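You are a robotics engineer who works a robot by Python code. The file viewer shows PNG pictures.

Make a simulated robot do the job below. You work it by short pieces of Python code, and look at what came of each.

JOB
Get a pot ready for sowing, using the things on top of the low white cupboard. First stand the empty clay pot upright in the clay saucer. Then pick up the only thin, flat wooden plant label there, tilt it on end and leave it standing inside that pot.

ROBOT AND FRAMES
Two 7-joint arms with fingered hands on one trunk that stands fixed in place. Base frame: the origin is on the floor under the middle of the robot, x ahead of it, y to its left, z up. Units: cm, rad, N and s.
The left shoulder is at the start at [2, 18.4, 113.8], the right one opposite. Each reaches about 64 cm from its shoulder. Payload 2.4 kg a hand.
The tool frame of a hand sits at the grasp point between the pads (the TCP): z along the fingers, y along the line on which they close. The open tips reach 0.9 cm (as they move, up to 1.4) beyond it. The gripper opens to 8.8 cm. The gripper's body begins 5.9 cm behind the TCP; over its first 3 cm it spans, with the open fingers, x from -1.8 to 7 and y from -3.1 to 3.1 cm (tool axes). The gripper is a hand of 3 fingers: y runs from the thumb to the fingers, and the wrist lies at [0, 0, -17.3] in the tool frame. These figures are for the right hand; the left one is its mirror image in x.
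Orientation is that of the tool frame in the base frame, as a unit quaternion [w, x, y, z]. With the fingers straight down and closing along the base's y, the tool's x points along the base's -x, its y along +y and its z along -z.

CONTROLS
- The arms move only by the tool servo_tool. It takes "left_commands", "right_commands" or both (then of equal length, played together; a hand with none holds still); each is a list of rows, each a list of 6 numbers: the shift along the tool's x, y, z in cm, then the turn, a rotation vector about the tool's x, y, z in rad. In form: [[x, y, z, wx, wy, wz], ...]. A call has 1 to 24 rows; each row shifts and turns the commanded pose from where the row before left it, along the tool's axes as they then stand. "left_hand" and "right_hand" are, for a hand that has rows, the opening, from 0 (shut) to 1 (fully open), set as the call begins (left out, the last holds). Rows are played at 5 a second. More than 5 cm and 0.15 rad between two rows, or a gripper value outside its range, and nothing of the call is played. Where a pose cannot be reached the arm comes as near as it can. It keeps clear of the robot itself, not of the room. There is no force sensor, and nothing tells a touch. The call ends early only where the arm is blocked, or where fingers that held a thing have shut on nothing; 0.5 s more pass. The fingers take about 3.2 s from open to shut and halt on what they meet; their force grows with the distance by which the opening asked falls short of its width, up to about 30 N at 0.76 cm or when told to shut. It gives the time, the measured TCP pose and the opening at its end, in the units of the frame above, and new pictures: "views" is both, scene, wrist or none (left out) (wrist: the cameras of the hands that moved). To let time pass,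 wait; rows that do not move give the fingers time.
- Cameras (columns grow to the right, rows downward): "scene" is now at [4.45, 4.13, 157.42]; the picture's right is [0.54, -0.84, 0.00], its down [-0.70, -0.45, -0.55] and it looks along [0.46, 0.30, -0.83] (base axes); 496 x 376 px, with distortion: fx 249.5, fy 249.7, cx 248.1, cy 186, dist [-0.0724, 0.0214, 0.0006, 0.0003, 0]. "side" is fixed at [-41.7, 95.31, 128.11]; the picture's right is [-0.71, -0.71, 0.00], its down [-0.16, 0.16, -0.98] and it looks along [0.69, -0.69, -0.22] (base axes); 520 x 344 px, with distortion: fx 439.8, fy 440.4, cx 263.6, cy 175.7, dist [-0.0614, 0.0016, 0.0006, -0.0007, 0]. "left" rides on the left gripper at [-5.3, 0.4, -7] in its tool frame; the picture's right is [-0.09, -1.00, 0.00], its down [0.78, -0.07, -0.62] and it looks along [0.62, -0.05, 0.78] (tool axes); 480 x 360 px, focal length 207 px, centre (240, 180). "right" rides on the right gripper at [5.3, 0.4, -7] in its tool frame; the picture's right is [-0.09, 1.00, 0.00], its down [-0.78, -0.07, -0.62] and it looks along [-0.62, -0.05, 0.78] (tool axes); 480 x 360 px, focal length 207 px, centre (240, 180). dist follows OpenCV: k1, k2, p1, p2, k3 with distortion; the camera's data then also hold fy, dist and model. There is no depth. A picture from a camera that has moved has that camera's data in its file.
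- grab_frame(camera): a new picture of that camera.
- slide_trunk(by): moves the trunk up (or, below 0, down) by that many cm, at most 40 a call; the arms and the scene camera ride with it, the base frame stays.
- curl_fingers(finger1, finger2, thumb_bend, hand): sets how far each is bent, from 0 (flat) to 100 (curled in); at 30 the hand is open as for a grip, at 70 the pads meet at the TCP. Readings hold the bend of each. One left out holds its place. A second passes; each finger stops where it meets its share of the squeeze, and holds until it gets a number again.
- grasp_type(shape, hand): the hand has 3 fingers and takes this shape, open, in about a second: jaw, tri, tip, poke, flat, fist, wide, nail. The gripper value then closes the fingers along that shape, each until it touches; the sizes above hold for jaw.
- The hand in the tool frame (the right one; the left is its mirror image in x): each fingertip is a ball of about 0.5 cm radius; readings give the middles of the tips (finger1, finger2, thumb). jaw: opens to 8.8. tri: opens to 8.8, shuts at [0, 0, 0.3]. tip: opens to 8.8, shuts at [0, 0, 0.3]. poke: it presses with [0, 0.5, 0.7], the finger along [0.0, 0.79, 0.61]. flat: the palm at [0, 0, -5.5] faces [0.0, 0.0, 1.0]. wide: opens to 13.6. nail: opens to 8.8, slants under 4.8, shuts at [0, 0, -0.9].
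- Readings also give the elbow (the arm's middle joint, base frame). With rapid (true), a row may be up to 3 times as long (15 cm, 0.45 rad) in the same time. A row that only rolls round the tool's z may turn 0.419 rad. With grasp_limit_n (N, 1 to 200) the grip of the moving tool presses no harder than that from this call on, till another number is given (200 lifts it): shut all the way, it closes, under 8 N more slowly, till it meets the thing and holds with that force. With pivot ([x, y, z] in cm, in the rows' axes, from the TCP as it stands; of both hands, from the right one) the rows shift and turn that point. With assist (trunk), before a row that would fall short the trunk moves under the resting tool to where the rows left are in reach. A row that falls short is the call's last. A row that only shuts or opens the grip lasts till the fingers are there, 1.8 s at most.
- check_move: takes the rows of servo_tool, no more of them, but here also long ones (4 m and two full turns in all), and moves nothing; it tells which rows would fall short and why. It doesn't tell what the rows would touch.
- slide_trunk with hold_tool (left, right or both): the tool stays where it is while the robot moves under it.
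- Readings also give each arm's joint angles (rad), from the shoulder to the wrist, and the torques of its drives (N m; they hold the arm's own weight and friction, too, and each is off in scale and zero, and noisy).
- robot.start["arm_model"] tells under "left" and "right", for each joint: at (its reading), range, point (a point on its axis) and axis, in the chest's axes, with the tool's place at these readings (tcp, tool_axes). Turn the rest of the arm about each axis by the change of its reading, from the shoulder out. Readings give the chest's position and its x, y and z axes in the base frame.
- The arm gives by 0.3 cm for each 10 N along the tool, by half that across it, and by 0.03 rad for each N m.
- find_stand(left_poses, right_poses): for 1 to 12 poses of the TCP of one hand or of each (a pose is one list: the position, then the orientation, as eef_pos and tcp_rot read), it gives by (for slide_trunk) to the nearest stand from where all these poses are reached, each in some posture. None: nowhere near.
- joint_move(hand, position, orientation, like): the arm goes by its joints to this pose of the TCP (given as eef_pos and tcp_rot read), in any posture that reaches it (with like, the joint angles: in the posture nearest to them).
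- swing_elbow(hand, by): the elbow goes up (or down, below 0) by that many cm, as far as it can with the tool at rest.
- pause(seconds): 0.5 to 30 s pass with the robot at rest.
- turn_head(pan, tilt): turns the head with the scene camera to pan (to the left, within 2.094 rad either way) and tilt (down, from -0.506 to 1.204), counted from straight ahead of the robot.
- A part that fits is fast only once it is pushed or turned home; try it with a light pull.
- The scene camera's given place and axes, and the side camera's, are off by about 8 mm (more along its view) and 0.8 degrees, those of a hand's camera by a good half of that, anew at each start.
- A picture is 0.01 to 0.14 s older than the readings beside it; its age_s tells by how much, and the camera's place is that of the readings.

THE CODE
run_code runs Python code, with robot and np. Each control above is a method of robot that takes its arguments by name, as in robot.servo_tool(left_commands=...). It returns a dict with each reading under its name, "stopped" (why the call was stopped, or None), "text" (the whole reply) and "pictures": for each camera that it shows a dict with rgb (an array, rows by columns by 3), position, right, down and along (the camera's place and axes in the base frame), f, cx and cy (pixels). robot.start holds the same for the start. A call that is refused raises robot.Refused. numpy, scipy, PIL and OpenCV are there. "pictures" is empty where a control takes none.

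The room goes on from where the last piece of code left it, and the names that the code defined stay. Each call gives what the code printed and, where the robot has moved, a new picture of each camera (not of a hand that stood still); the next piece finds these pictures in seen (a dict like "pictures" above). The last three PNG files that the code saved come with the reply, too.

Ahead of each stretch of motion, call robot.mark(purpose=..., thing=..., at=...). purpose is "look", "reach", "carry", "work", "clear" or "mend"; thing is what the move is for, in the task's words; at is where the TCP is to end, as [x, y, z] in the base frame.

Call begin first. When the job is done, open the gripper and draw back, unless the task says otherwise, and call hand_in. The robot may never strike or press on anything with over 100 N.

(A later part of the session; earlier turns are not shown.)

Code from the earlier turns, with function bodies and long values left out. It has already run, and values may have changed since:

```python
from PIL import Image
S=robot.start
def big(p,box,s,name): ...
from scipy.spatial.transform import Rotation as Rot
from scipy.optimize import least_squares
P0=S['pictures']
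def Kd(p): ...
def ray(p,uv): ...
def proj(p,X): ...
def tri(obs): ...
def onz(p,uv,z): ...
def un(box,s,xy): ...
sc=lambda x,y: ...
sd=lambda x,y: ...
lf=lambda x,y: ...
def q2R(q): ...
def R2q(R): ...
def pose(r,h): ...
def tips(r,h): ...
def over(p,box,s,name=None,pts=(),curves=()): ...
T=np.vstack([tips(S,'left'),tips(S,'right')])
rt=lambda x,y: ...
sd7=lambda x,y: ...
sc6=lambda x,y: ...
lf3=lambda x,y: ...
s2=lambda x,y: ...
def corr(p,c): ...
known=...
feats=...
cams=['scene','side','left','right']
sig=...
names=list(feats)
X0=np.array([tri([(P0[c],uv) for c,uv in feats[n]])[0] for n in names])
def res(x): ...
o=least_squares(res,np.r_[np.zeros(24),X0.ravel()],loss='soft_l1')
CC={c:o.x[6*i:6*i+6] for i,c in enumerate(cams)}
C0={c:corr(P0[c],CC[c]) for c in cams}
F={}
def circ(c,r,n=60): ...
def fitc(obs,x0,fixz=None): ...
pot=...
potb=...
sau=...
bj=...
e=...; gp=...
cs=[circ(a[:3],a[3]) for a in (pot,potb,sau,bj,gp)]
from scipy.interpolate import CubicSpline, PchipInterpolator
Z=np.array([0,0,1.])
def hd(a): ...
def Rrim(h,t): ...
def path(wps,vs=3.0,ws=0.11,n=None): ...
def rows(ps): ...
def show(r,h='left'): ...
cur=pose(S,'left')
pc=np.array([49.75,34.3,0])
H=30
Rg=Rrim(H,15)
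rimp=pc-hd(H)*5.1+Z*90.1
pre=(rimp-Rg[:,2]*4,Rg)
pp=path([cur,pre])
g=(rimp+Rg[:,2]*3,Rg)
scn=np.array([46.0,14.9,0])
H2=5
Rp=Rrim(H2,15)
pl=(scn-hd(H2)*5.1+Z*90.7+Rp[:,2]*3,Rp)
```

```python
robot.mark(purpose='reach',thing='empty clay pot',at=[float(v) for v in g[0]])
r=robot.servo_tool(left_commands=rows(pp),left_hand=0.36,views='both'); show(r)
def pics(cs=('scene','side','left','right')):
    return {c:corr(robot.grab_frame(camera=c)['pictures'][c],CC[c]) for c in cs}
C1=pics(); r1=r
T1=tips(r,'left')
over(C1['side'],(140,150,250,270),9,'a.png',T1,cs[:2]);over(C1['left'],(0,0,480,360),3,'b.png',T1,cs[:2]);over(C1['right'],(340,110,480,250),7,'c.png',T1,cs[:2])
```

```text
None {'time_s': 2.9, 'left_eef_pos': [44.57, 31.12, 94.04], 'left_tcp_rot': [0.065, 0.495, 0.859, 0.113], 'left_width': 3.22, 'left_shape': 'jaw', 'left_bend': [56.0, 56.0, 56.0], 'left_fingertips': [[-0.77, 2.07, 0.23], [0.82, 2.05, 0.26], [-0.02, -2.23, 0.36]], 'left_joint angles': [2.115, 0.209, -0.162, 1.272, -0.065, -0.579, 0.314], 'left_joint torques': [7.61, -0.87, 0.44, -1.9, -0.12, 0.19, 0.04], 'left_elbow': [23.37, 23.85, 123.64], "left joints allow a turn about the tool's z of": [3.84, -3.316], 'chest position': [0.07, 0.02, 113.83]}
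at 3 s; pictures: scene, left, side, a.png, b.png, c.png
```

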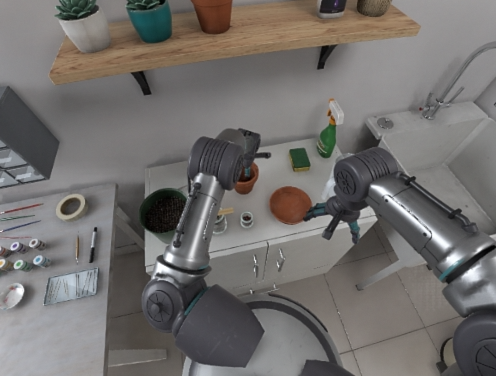

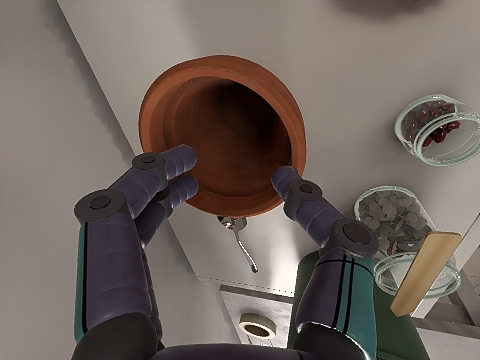

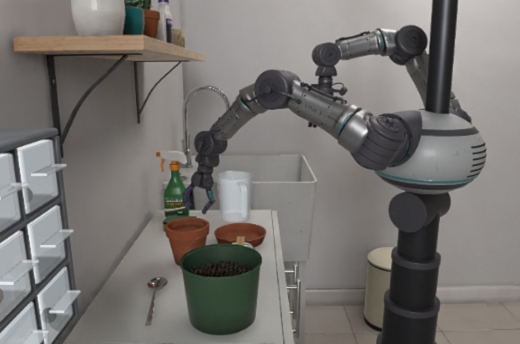

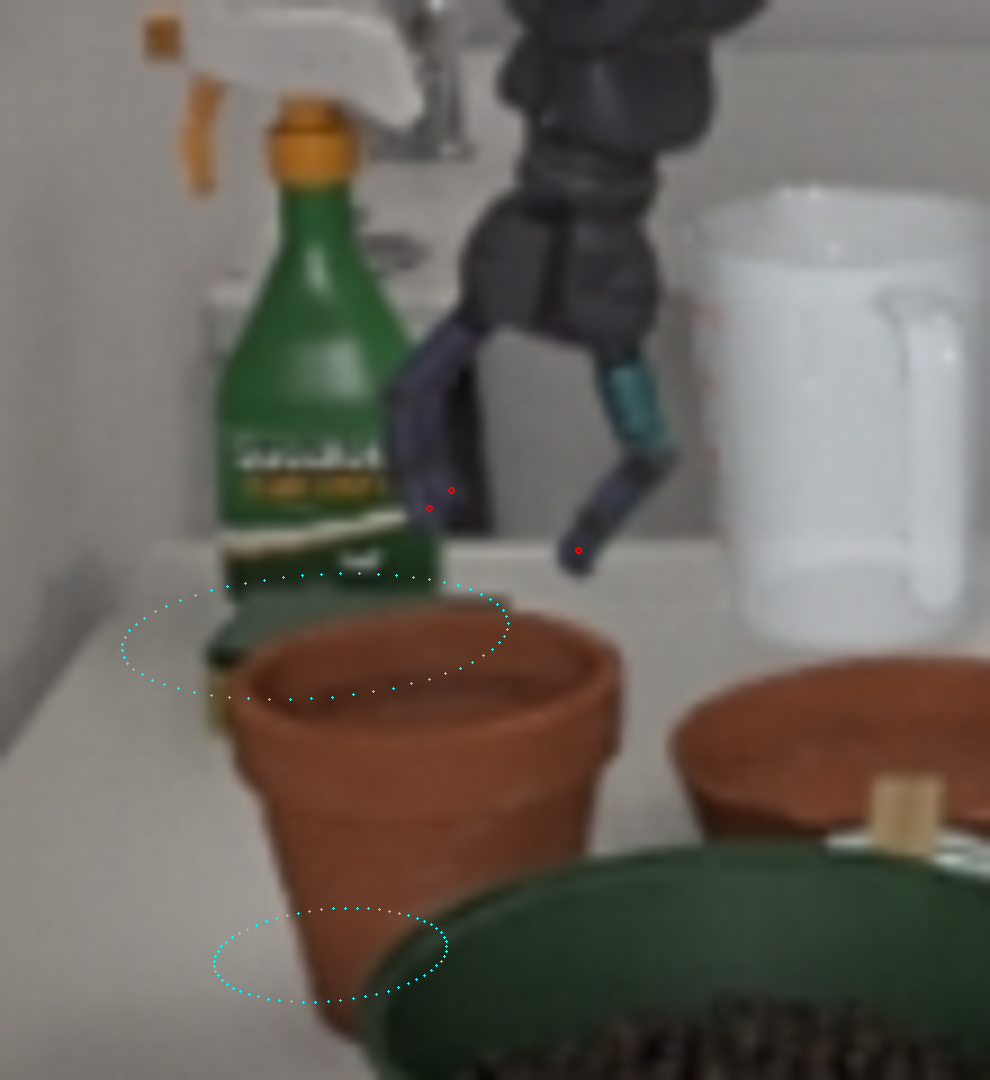

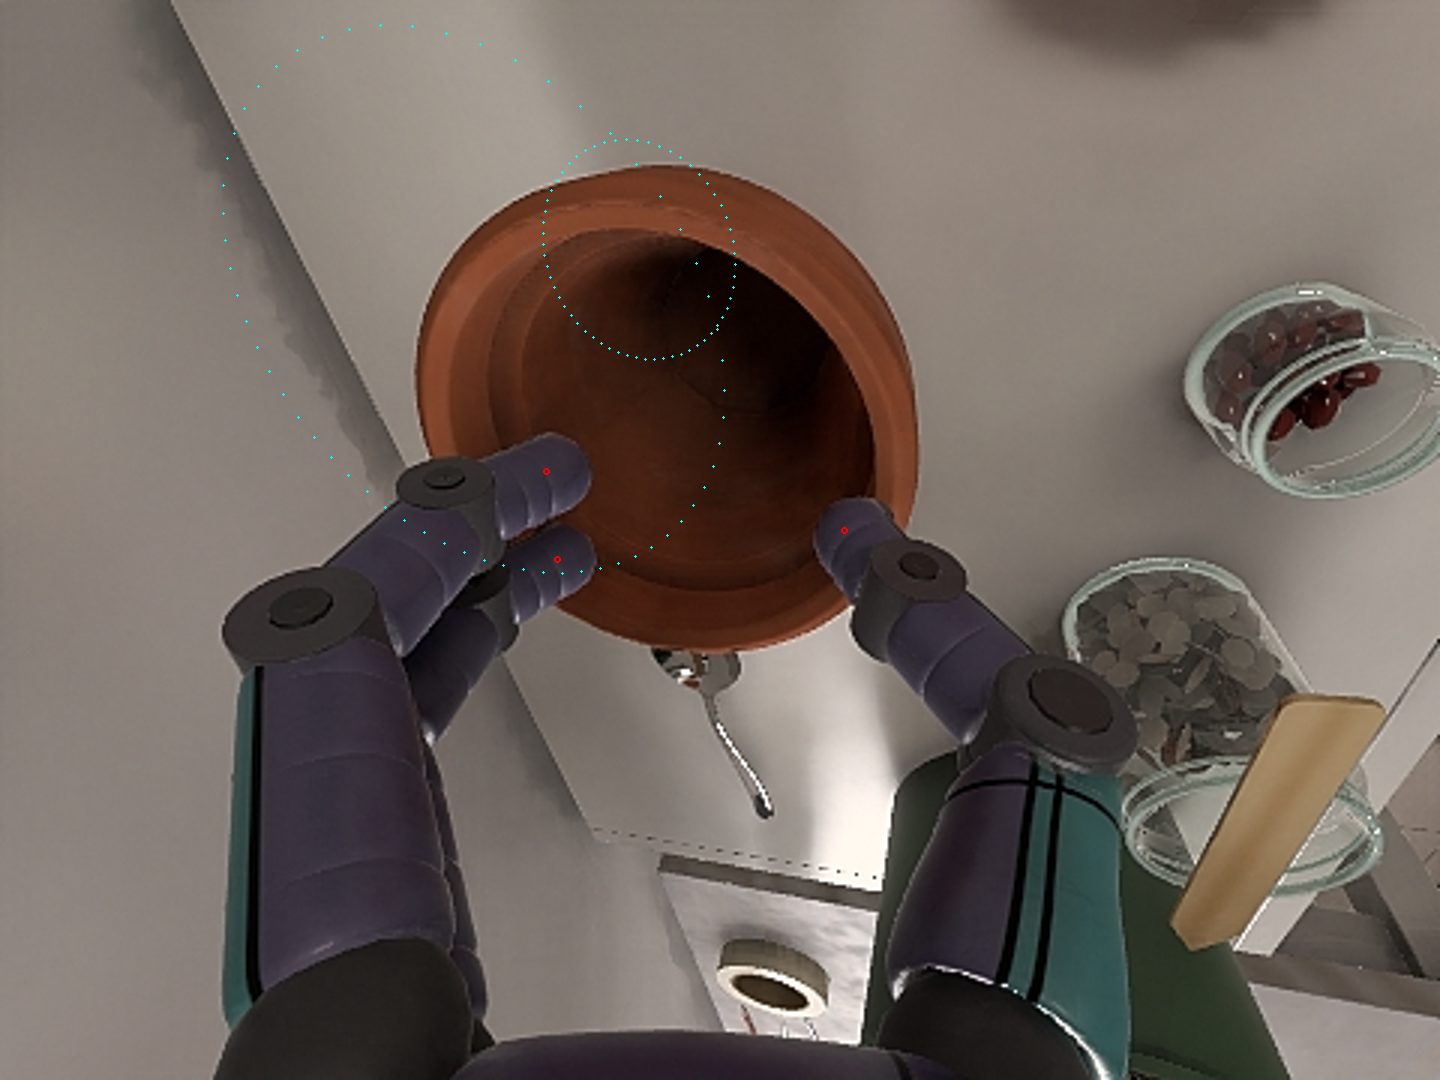

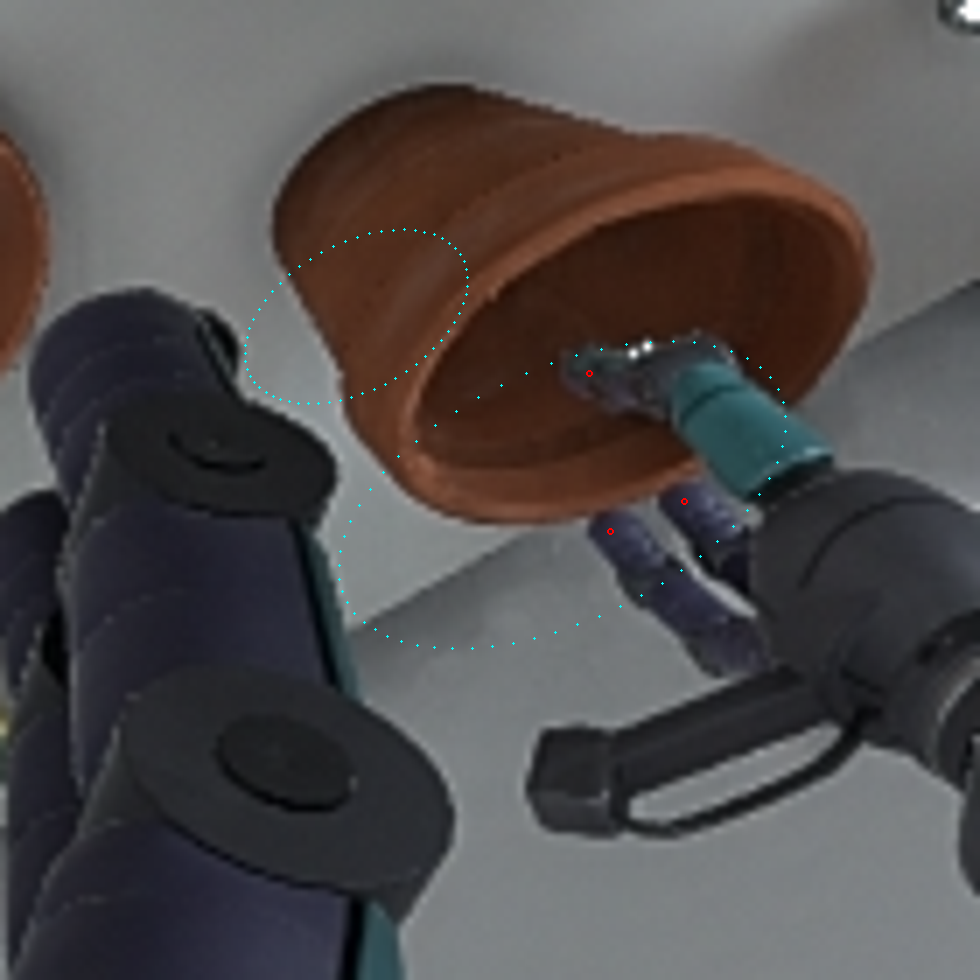

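```python
sd9=lambda x,y:un((140,150),9,(x,y)); rt7=lambda x,y:un((340,110),7,(x,y))
pot2,e=fitc([(C1['side'],[sd9(229,688),sd9(623,660),sd9(450,608)]),(C1['right'],[rt7(873,260),rt7(540,523),rt7(800,388),rt7(405,470),rt7(740,165),rt7(560,222)]),(C1['left'],[lf3(416,370),lf3(710,652),lf3(470,240),lf3(830,620),lf3(590,622),lf3(620,204)])],[44.5,34.4,89.9,5.4]); print('pot',pot2,e)
C1b=pics()
cs=[circ(a[:3],a[3]) for a in (pot2,[pot2[0],pot2[1],80,3.38],sau,bj,gp)]
L=[F['blunt'],F['tip'],F['sjar'],F['spoonend']]
over(C1b['side'],(120,160,320,344),5,'a.png',L,cs);over(C1b['left'],(0,0,480,360),3,'b.png',L,cs[:4]);over(C1b['right'],(260,0,480,220),5,'c.png',L,cs)
```

```text
pot [45.501 34.369 89.432  5.659] 1.6144563628732933
at 3 s; pictures: a.png, b.png, c.png
```

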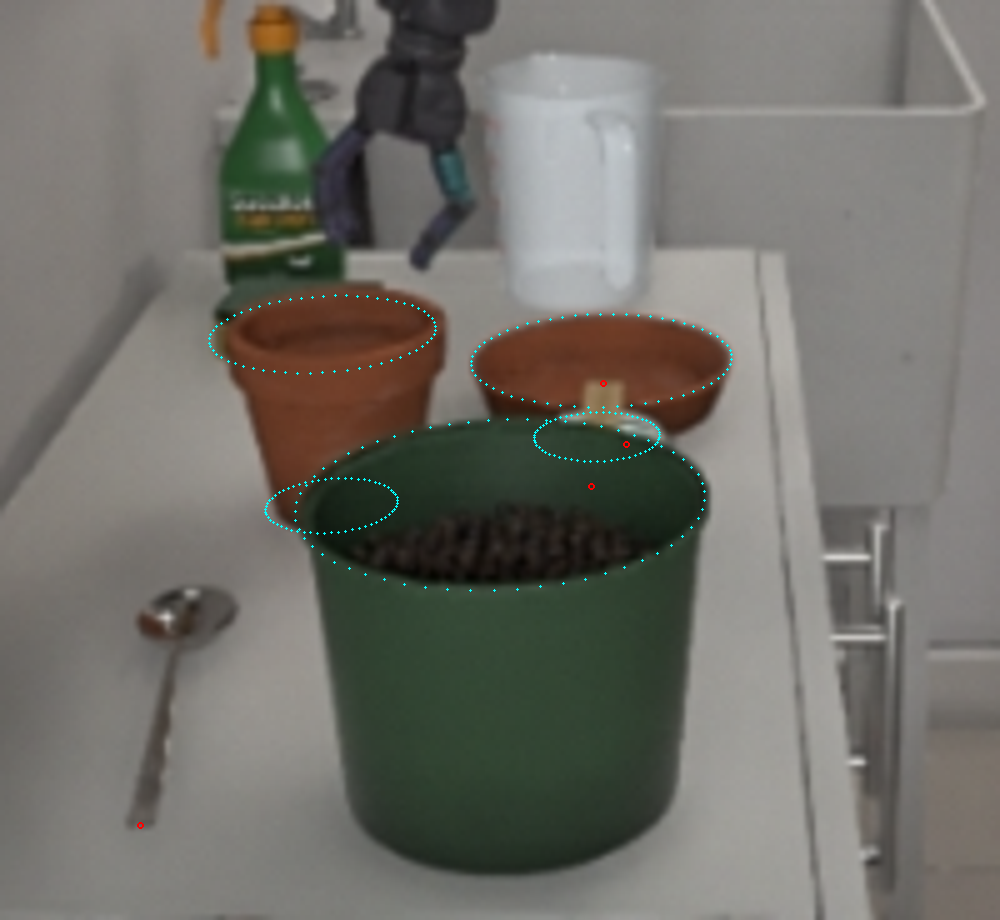

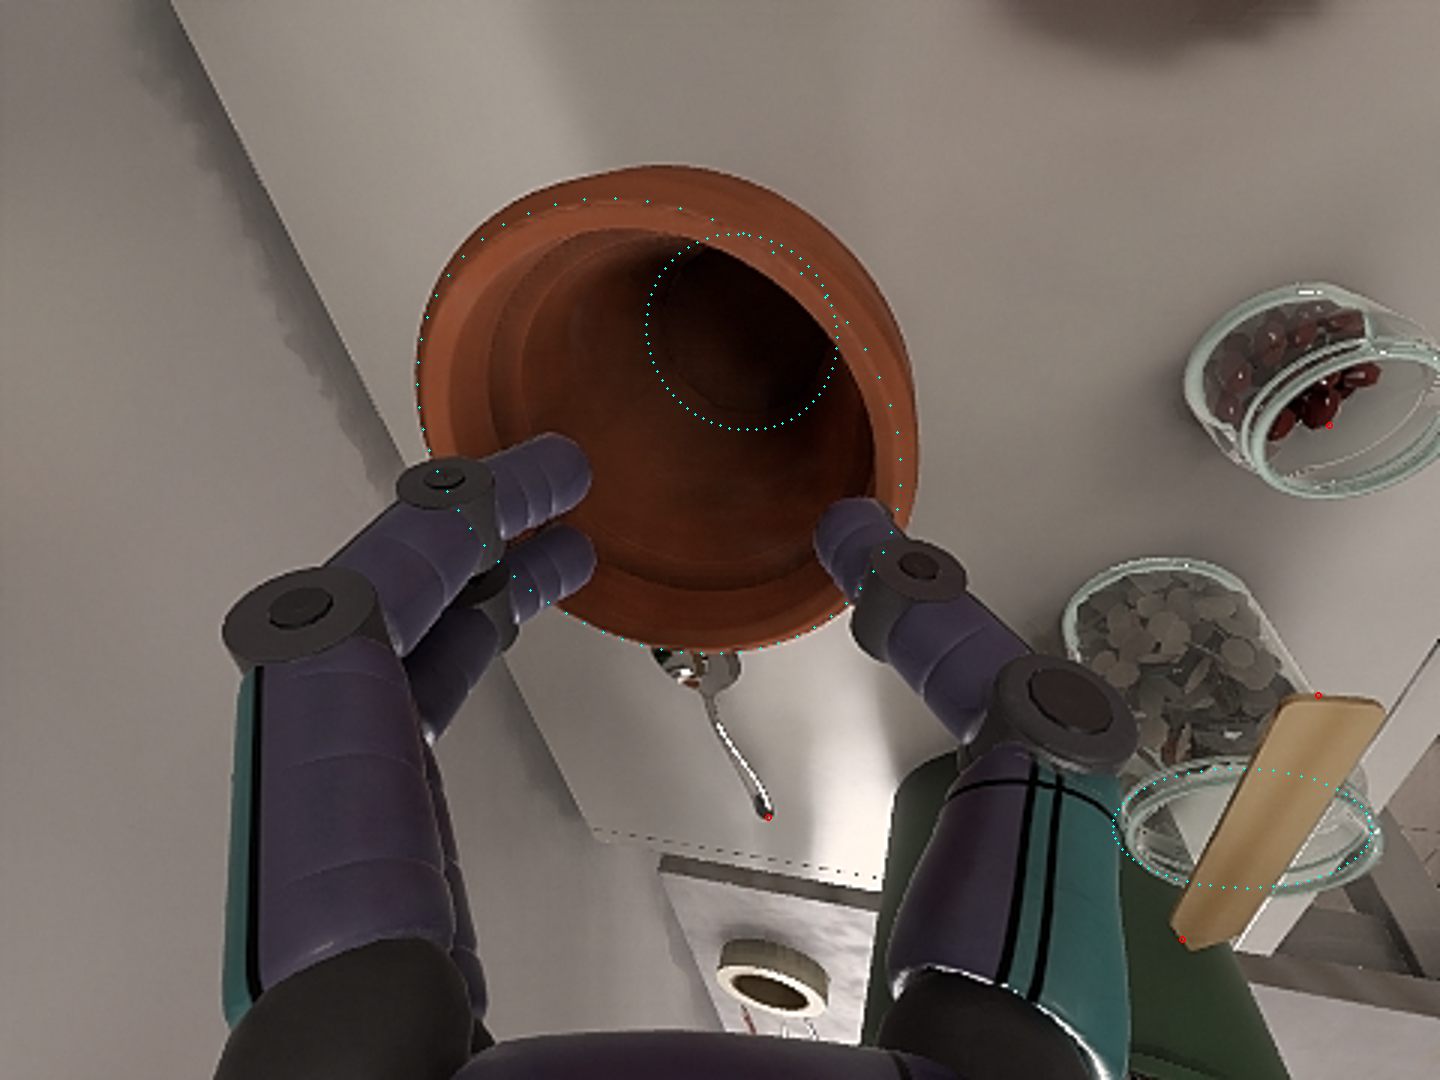

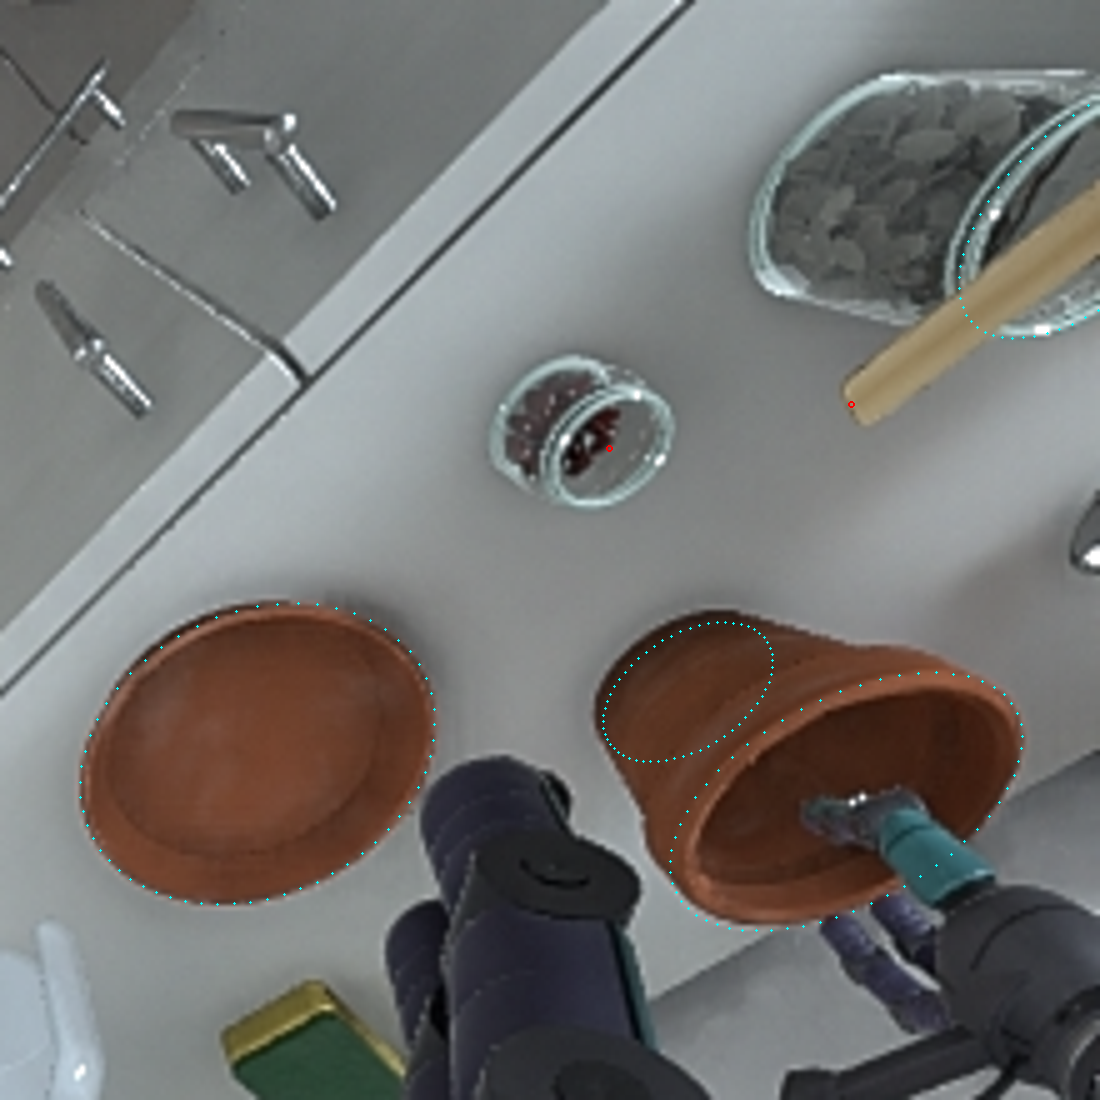

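```python
RAW={c:P0[c] for c in cams}; RAW['left1']=r1['pictures']['left']
base=lambda k:k.rstrip('0123456789')
known+=[('side',T1[2],sd9(576,557),.6),('right',T1[0],rt7(610,532),.7),('right',T1[1],rt7(684,500),1.),('right',T1[2],rt7(586,371),.7),
('left1',T1[0],lf3(551,472),1.2),('left1',T1[1],lf3(561,560),1.2),('left1',T1[2],lf3(851,533),1.2)]
feats['blunt'].append(('left1',lf3(1337,699))); feats['tip'].append(('left1',lf3(1191,950))); feats['spoonend'].append(('left1',lf3(767,818)))
def bundle():
    global CC,CV,F
    names=list(feats); ex=[k for k in RAW if base(k)=='left']
    X0=np.array([tri([(RAW[c],uv) for c,uv in feats[n]])[0] for n in names])
    n0=24+6*len(ex)
    def mk(x):
        C={k:corr(RAW[k],x[6*cams.index(base(k)):][:6]) for k in RAW}
        for i,k in enumerate(ex): C[k]=corr(C[k],x[24+6*i:30+6*i])
        return C
    def res(x):
        C=mk(x)
        r=[x[6*i:6*i+6]/sig[c] for i,c in enumerate(cams)]+[x[24+6*i:30+6*i]/[.05,.05,.05,.002,.002,.002] for i in range(len(ex))]
        for c,X,uv,s in known: r.append((proj(C[c],X)[0]-uv)/s)
        for j,n in enumerate(names):
            for c,uv in feats[n]: r.append((proj(C[c],x[n0+3*j:n0+3+3*j])[0]-uv)/(2 if n in('pot','saucer','spoon','sjar','bjar') else .7))
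        return np.concatenate(r)
    o=least_squares(res,np.r_[np.zeros(n0),X0.ravel()],loss='soft_l1',x_scale='jac')
    CC={c:o.x[6*i:6*i+6] for i,c in enumerate(cams)}; CV=mk(o.x); print(CC)
    for j,n in enumerate(names):
        F[n]=o.x[n0+3*j:n0+3+3*j]; print(n,F[n],[np.round(proj(CV[c],F[n])[0]-uv,1) for c,uv in feats[n]])
    print([(c,np.round(proj(CV[c],X)[0]-uv,1).tolist()) for c,X,uv,s in known])
bundle()
pot2,e=fitc([(CV['side'],[sd9(229,688),sd9(623,660),sd9(450,608)]),(CV['right'],[rt7(873,260),rt7(540,523),rt7(800,388),rt7(405,470),rt7(740,165),rt7(560,222)]),(CV['left1'],[lf3(416,370),lf3(710,652),lf3(830,620),lf3(590,622),lf3(620,204)])],[45,34.2,89.9,5.4]); print('pot',pot2,e)
for nm,pts,zz in [('outer',[(416,370),(710,652),(830,620),(590,622),(620,204)],89.9),('inner',[(449,380),(620,229),(875,470),(790,290),(700,638),(500,265)],90),('step',[(489,370),(700,590),(620,572),(810,565),(540,255)],88),('step2',[(521,380),(700,562),(620,540),(560,275)],87.5),('floor',[(665,330),(700,395),(760,412),(690,265)],80.6)]:
    print(nm,fitc([(CV['left1'],[lf3(*p) for p in pts])],[45,34.2,zz,4.5],fixz=zz))
im=C1b['left']['rgb'].astype(float)/255
Image.fromarray((im**.5*255).astype('uint8')).crop((130,45,320,225)).resize((1140,1080),Image.BICUBIC).save('a.png')
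```

```text
{'scene': array([-0.376,  0.79 , -1.711,  0.   , -0.011,  0.014]), 'side': array([ 0.35 ,  0.606, -0.074, -0.011,  0.012,  0.006]), 'left': array([ 0.113, -0.144, -0.045,  0.003,  0.004,  0.004]), 'right': array([-0.219, -0.645, -0.699,  0.003,  0.   ,  0.001])}
blunt [31.054 28.325 89.146] [array([-0.1,  0. ]), array([1. , 0.2]), array([ 0.3, -0. ]), array([ 0.1, -0. ]), array([-0.3,  0. ])]
tip [22.782 36.766 89.235] [array([ 0.4, -0.4]), array([-0.2,  0.3]), array([ 0. , -0.1])]
sjar [33.278 24.863 84.187] [array([-0. , -0.3]), array([-0.3,  0.4]), array([-0.3,  0.5])]
bjar [26.969 32.622 88.193] [array([ 0., -0.]), array([-0.,  0.])]
gap [31.222 15.804 79.838] [array([0. , 0.2]), array([ 0.2, -0.4]), array([ 0.2, -0.6])]
spoonend [26.486 57.187 80.124] [array([-0.1,  0.1]), array([-0.1, -0.3]), array([0.8, 0.1])]
spoon [38.537 47.381 81.198] [array([0. , 0.5]), array([-0.2, -0.2])]
pot [49.505 34.294 90.025] [array([-0.4,  0.4]), array([0.4, 0.5]), array([0.1, 0.8])]
saucer [45.488 15.012 82.846] [array([-0.7,  0.3]), array([0.7, 0.5]), array([0.1, 1. ])]
corner [ 58.144 -13.518  79.768] [array([-0.1,  0.2]), array([-0.3, -0.1]), array([-0.1, -0. ])]
handle [30.636  8.39  74.938] [array([-0. , -0.4]), array([ 0., -0.]), array([-0.1, -0.2])]
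handle2 [23.985 15.115 75.29 ] [array([-0.3,  0.5]), array([-0.1,  0.4])]
shelfL [ 18.421  58.944 132.923] [array([-0., -0.]), array([0., 0.])]
shelfR [ 74.314   3.002 132.997] [array([0., 0.]), array([-0., -0.])]
[('side', [-0.1, -0.1]), ('side', [0.2, 0.1]), ('side', [-0.6, 0.0]), ('side', [0.1, 0.4]), ('side', [0.2, 0.1]), ('side', [-0.0, -0.2]), ('scene', [-0.8, -0.1]), ('scene', [-0.1, 0.7]), ('scene', [0.5, -0.2]), ('left', [-0.4, -1.5]), ('left', [0.6, 1.4]), ('left', [0.8, -0.1]), ('right', [-0.2, -1.3]), ('right', [-0.5, -0.1]), ('right', [-0.1, 0.6]), ('side', [0.1, -0.2]), ('right', [-0.2, -0.2]), ('right', [-0.1, 0.0]), ('right', [0.3, 0.2]), ('left1', [-0.3, 0.1]), ('left1', [-0.1, 0.4]), ('left1', [0.0, -0.8])]
pot [45.48  34.351 89.463  5.586] 1.5626309705776908
outer (array([45.571, 34.054, 79.997,  5.355]), np.float64(0.9860253925423074))
inner (array([45.552, 33.746, 88.519,  4.759]), np.float64(0.949966897314095))
step (array([45.557, 34.022, 88.403,  4.832]), np.float64(0.41034381461941455))
step2 (array([ 45.576,  33.911, 191.761,   4.287]), np.float64(0.43513024666695105))
floor (array([45.548, 33.869, 82.132,  2.762]), np.float64(0.004834190537650769))
at 3 s; pictures: a.png
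```

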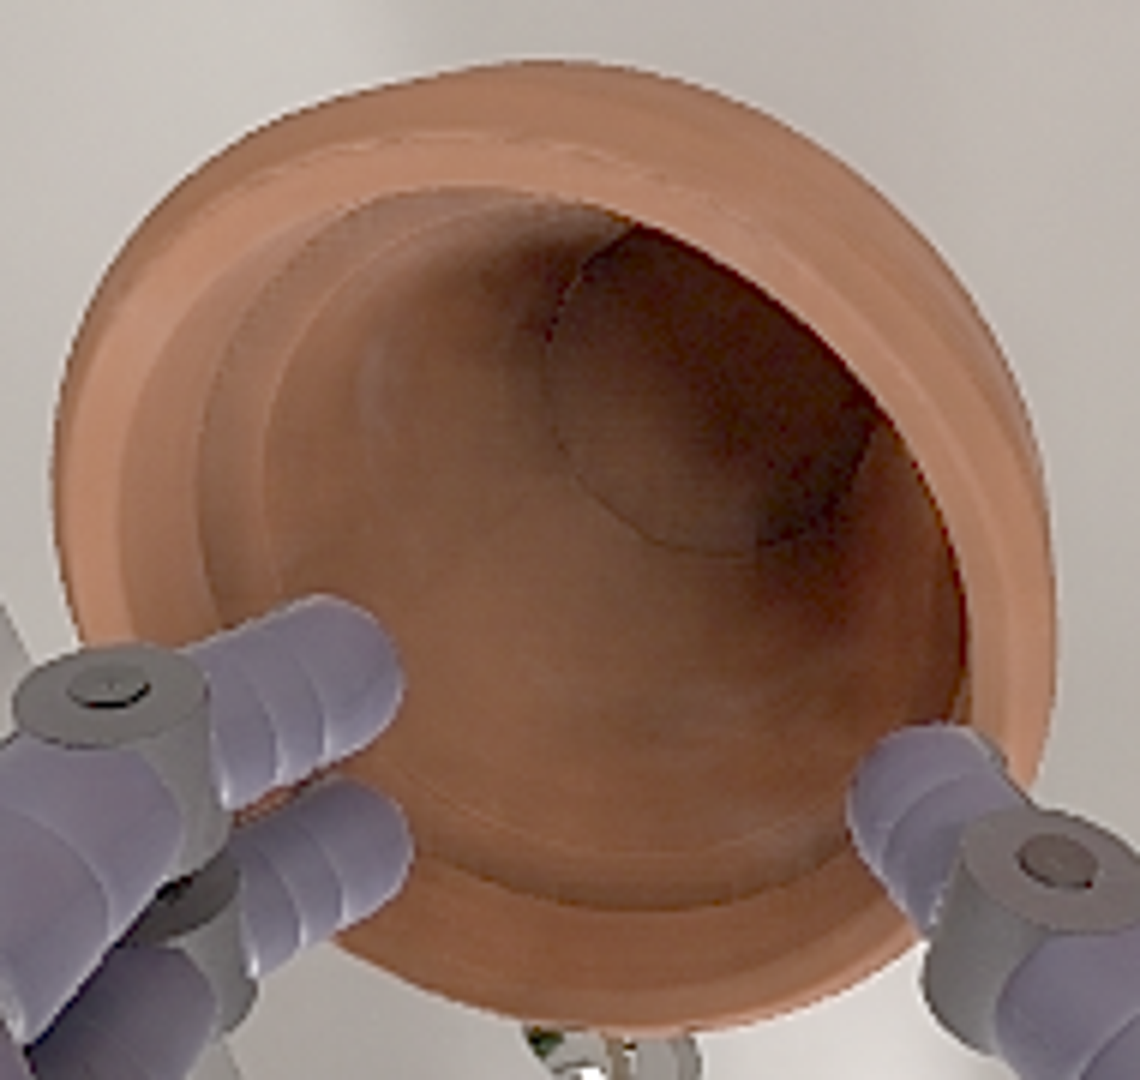

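```python
o1=[(CV['side'],[sd9(229,688),sd9(623,660),sd9(450,608)]),(CV['right'],[rt7(873,260),rt7(540,523),rt7(800,388),rt7(405,470),rt7(740,165),rt7(560,222)])]
print(fitc(o1,[45.3,33.8,90,5.45]))
print(fitc([(CV['right'],[rt7(273,220),rt7(440,85),rt7(340,125),rt7(295,170)]),(CV['side'],[sd9(318,1010)])],[45.3,33.8,80.1,3.4],fixz=80.15))
g6=lambda x,y:un((130,45),6,(x,y))
for nm,pts,zz in [('outer',[(55,470),(420,133),(700,185),(1020,620),(650,1032),(180,205),(900,350)],90.0),('inner',[(120,500),(460,185),(700,250),(968,640),(650,995),(220,265),(880,410)],90.1),('step',[(197,500),(650,911),(420,855),(840,868),(300,240)],88.6),('step2',[(263,480),(650,856),(440,800),(350,260),(800,830)],87.6),('floor',[(545,380),(600,495),(730,553),(850,480),(590,262)],80.7)]:
    print(nm,fitc([(CV['left1'],[g6(*p) for p in pts])],[45.4,33.8,zz,4.5 if nm!='floor' else 3],fixz=zz))
a=np.array([45.4,33.8])
cs=[circ([*a,90.1],5.45),circ([*a,80],3.38),circ([*a,87.9],5.35),circ([*a,87.5],4.8),circ([*a,86.3],4.6)]
def asv(k,p): q=dict(CV[k]); q['rgb']=p['rgb']; return q
over(asv('side',C1b['side']),(150,200,230,280),12,'a.png',(),cs);over(asv('right',C1b['right']),(370,110,480,200),10,'b.png',(),cs)
```

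```text
(array([44.771, 33.857, 90.038,  5.404]), np.float64(0.393631986506086))
(array([44.995, 33.862, 80.106,  3.464]), np.float64(0.06613182196486468))
outer (array([45.601, 33.906, 89.608,  5.32 ]), np.float64(0.7661651028754816))
inner (array([45.595, 33.621, 90.1  ,  4.649]), np.float64(0.3740584260471986))
step (array([45.552, 33.627, 88.6  ,  4.638]), np.float64(0.6175297092462395))
step2 (array([45.526, 33.735, 87.774,  4.351]), np.float64(0.6624962535914355))
floor (array([45.623, 33.761, 80.7  ,  2.769]), np.float64(0.33601418775093095))
at 3 s; pictures: a.png, b.png
```

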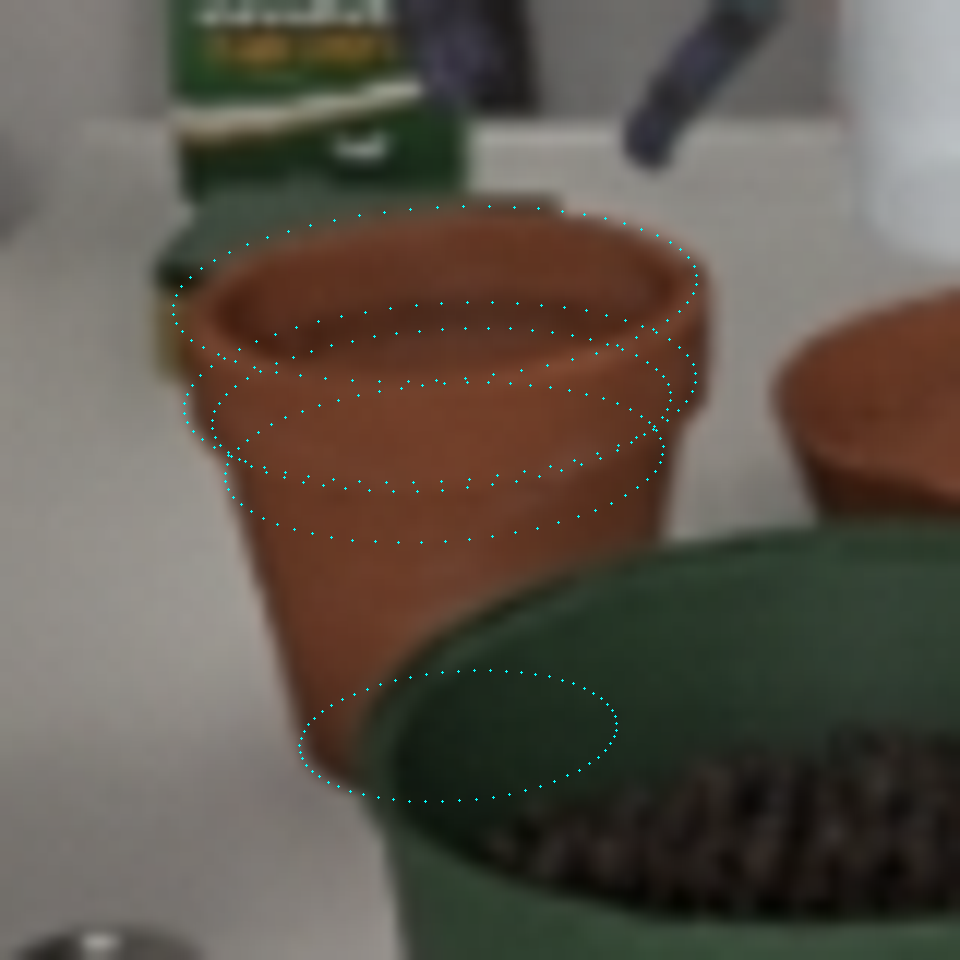

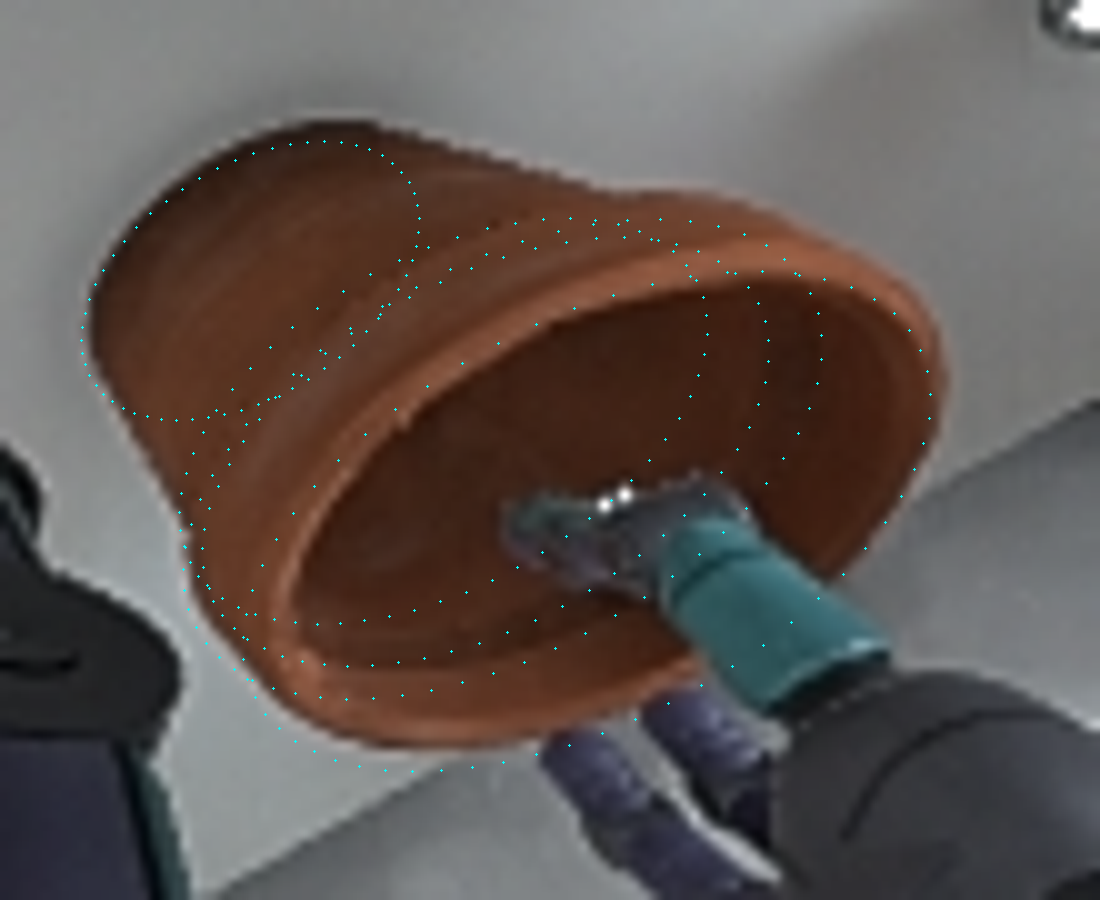

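```python
pc=np.array([45.45,33.8,0]); H=30; Rg=Rrim(H,23)
g=(pc-hd(H)*4.37+Z*86.5-0.3*Rg[:,2],Rg)
pp=path([pose(r,'left'),(pc-hd(H)*5.15+Z*92.5,Rrim(H,21)),(pc-hd(H)*5.0+Z*89.5,Rg),g],vs=1.6)
print(len(pp),g[0])
robot.mark(purpose='reach',thing='empty clay pot',at=[float(v) for v in g[0]])
r=robot.servo_tool(left_commands=rows(pp),views='wrist'); show(r); r2=r
C2=pics(); T2=tips(r,'left')
cs=[circ([*pc[:2],90.1],5.4),circ([*pc[:2],80],3.38)]
over(C2['side'],(140,170,250,280),9,'a.png',T2,cs);over(C2['left'],(0,0,480,360),2,'b.png',T2,cs);over(C2['right'],(340,110,480,250),7,'c.png',T2,cs)
```

```text
10 [41.564 31.556 86.776]
None {'time_s': 5.1, 'left_eef_pos': [41.28, 31.43, 86.6], 'left_tcp_rot': [0.102, 0.491, 0.848, 0.171], 'left_width': 3.22, 'left_shape': 'jaw', 'left_bend': [56.0, 56.0, 56.0], 'left_fingertips': [[-0.77, 2.07, 0.23], [0.82, 2.05, 0.26], [-0.02, -2.23, 0.36]], 'left_joint angles': [2.0, 0.187, -0.197, 1.541, -0.063, -0.068, 0.351], 'left_joint torques': [7.05, -0.78, 0.19, -1.57, -0.06, 0.16, 0.02], 'left_elbow': [24.52, 23.31, 121.06], "left joints allow a turn about the tool's z of": [4.538, -3.84], 'chest position': [0.07, 0.02, 113.83]}
at 5 s; pictures: scene, left, side, a.png, b.png, c.png
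```

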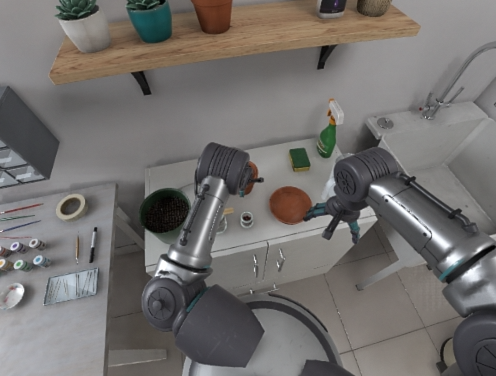

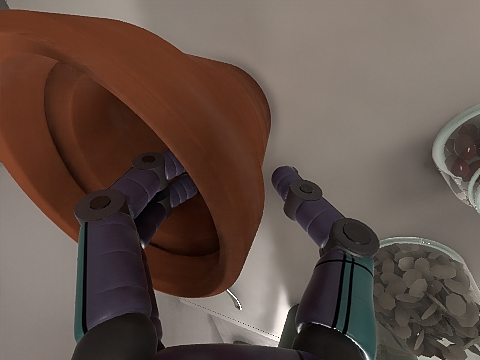

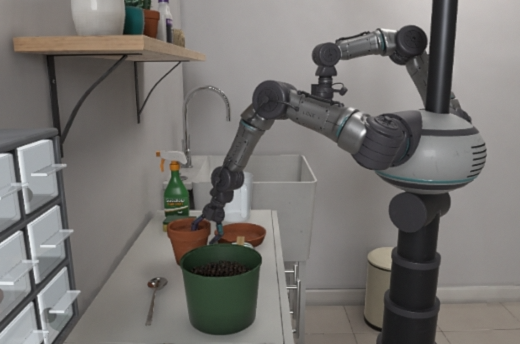

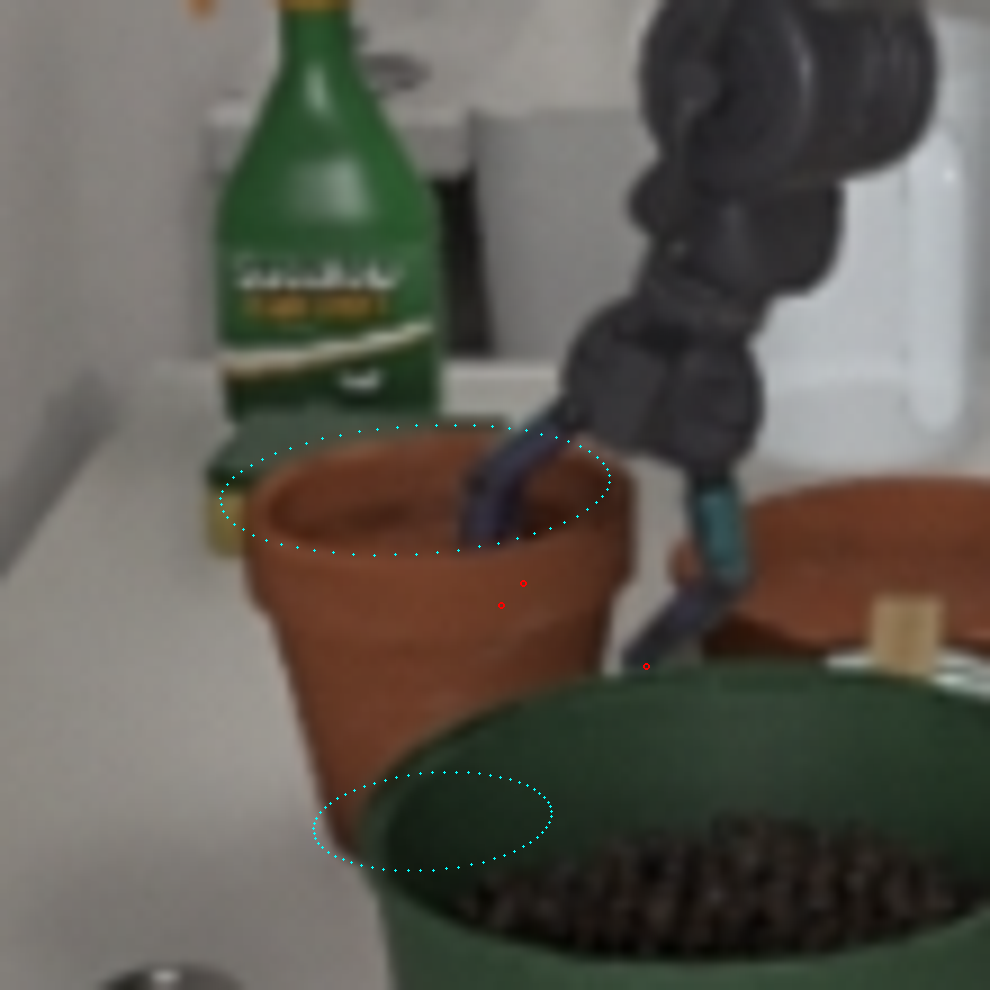

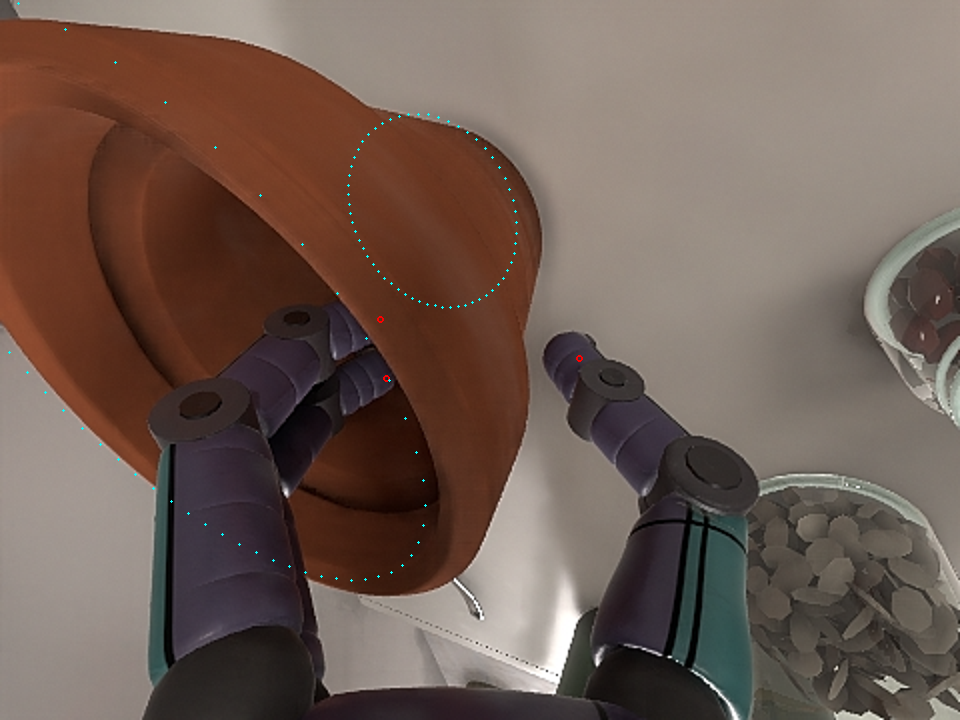

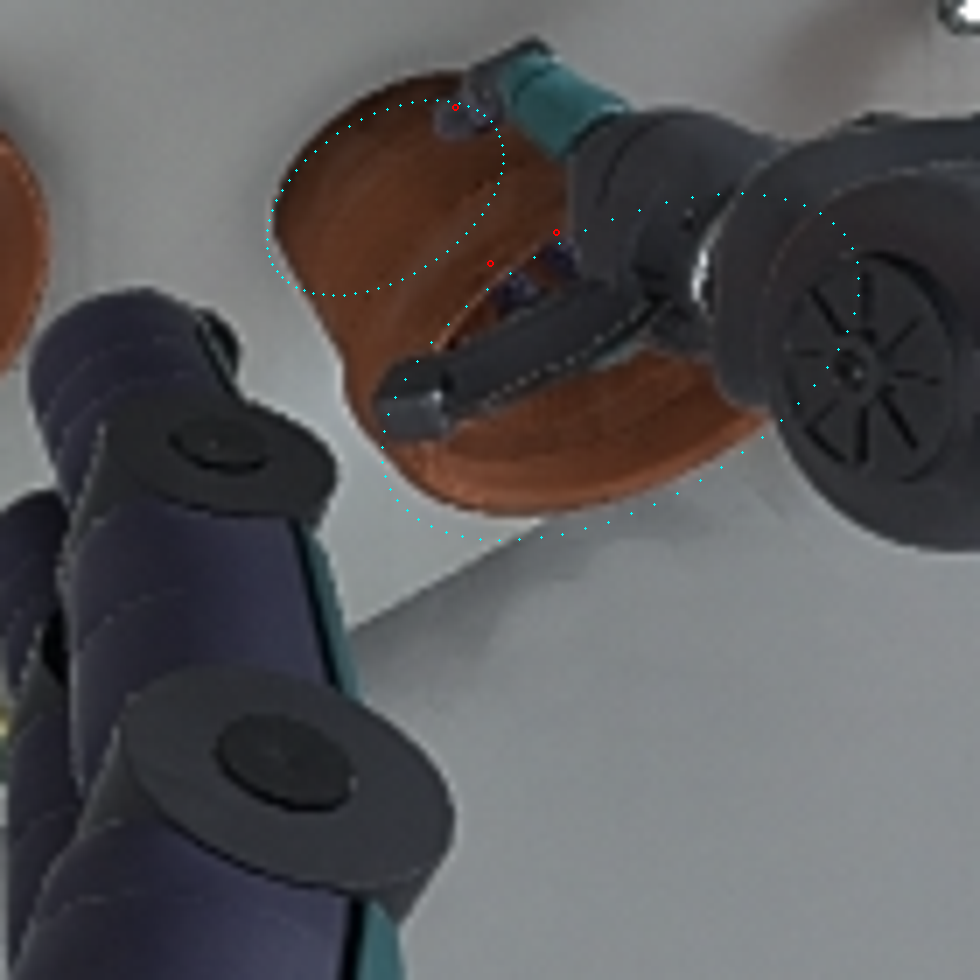

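```python
rr=robot.grab_frame(camera='left'); print(rr['text']); print(rr['pictures']['left']['position'],r['pictures']['left']['position'])
C2b=pics()
print([float(np.abs(C2b[k]['rgb'].astype(float)-C2[k]['rgb']).mean()) for k in C2])
sd9b=lambda x,y:un((140,170),9,(x,y))
print(fitc([(C2b['side'],[sd9b(241,512),sd9b(636,485),sd9b(460,431)]),(C2b['right'],[rt7(540,515),rt7(700,470),rt7(760,425)]),(C2b['left'],[s2(385,595),s2(60,392),s2(140,470)])],[44.5,33.8,90,5.4]))
print(fitc([(C2b['right'],[rt7(273,205),rt7(420,73),rt7(330,115)]),(C2b['left'],[s2(541,230),s2(510,160),s2(470,130)]),(C2b['side'],[sd9b(331,835)])],[44.5,33.8,80,3.4]))
```

```text
taken
[42.02 25.78 93.22] [42.02 25.78 93.22]
[0.802633836650652, 0.8010379397734049, 5.088439429012346, 0.8605478395061729]
(array([44.778, 33.609, 90.015,  5.455]), np.float64(0.4132869907150578))
(array([44.61 , 33.637, 80.181,  3.533]), np.float64(0.22373919496563371))
at 5 s; pictures: none, as the robot has not moved
```

```python
C2c=pics(); print(rr.keys())
print([float(np.abs(C2b[k]['rgb'].astype(float)-C2c[k]['rgb']).mean()) for k in C2], C2['left']['position'],C2c['left']['position'],C2c['left']['age_s'])
cs=[circ([44.7,33.6,90.1],5.4),circ([44.7,33.6,80.1],3.45)]
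over(C2c['left'],(0,0,480,360),2,'b.png',T2,cs)
for rx in (S,r1,r2):
    p,R=pose(rx,'left'); q=rx['pictures']['left']; print(R.T@(q['position']-p),R.T@q['along'],R.T@q['right'])
```

```text
dict_keys(['stopped', 'text', 'taken', 'pictures'])
[0.8022835163578128, 0.8009969439475253, 5.13578125, 10.798505015432099] [42.032 25.614 93.132] [42.032 25.614 93.132] 0.127
[-5.17   0.444 -6.909] [ 0.619 -0.054  0.784] [-0.085 -0.996 -0.001]
[-5.214  0.286 -6.995] [ 0.617 -0.054  0.785] [-0.084 -0.996 -0.003]
[-5.304  0.579 -6.916] [ 0.62  -0.053  0.783] [-0.084 -0.996 -0.001]
at 5 s; pictures: b.png
```

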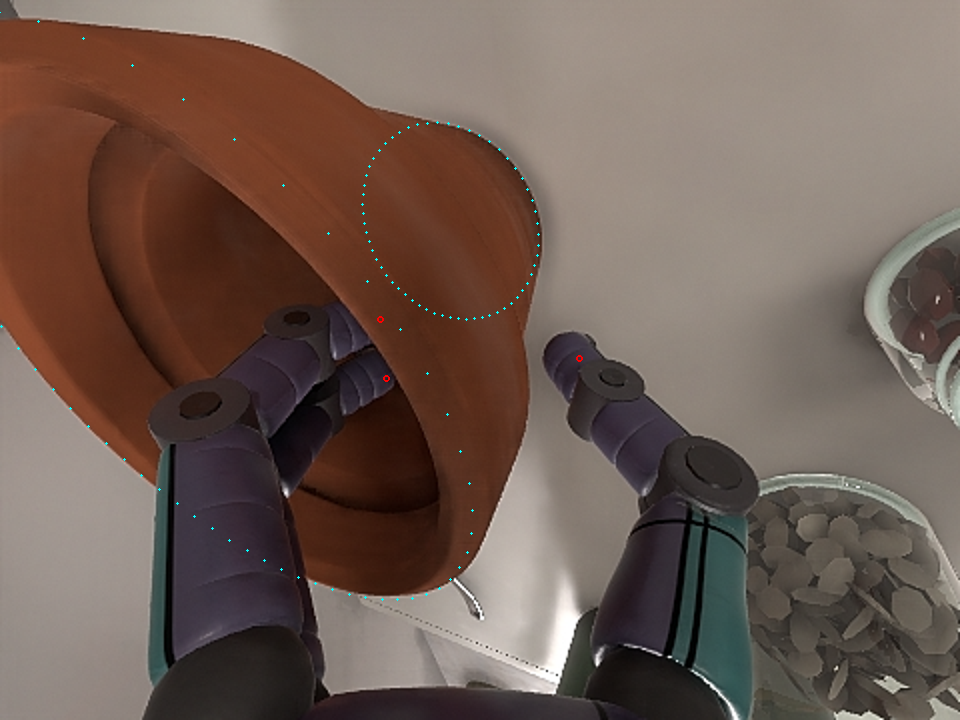

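```python
def best(r,h='left'):
    p,R=pose(r,h)
    q=r['pictures'].get(h) or robot.grab_frame(camera=h)['pictures'][h]
    return (p+q['position']-R@np.array([-5.3,.4,-7]))/2,R
pc=np.array([44.7,33.6,0])
g=(pc-hd(H)*4.37+Z*86.45-0.3*Rg[:,2],Rg)
c=best(r); print(c[0],g[0])
robot.mark(purpose='reach',thing='empty clay pot',at=[float(v) for v in g[0]])
r=robot.servo_tool(left_commands=rows(path([c,g],n=2))+[[0]*6]*6,left_hand=0,views='wrist'); show(r); r3=r
C3=pics(); T3=tips(r,'left'); print(best(r)[0])
over(C3['side'],(140,170,250,280),9,'a.png',T3,cs);over(C3['left'],(0,0,480,360),2,'b.png',T3,cs)
```

```text
[41.367 31.477 86.596] [40.814 31.356 86.726]
None {'time_s': 7.7, 'left_eef_pos': [40.84, 31.46, 86.79], 'left_tcp_rot': [0.096, 0.489, 0.85, 0.172], 'left_width': 0.31, 'left_shape': 'jaw', 'left_bend': [69.0, 70.0, 67.0], 'left_fingertips': [[-0.86, 0.53, 0.32], [0.79, 0.6, 0.36], [0.01, -0.65, 0.09]], 'left_joint angles': [2.016, 0.169, -0.211, 1.576, -0.052, -0.054, 0.361], 'left_joint torques': [8.4, -0.92, -0.14, -1.93, -0.06, 0.31, 0.03], 'left_elbow': [24.21, 22.83, 121.4], "left joints allow a turn about the tool's z of": [4.538, -3.84], 'chest position': [0.09, 0.04, 113.83]}
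[40.841 31.411 86.858]
at 8 s; pictures: scene, left, side, a.png, b.png
```

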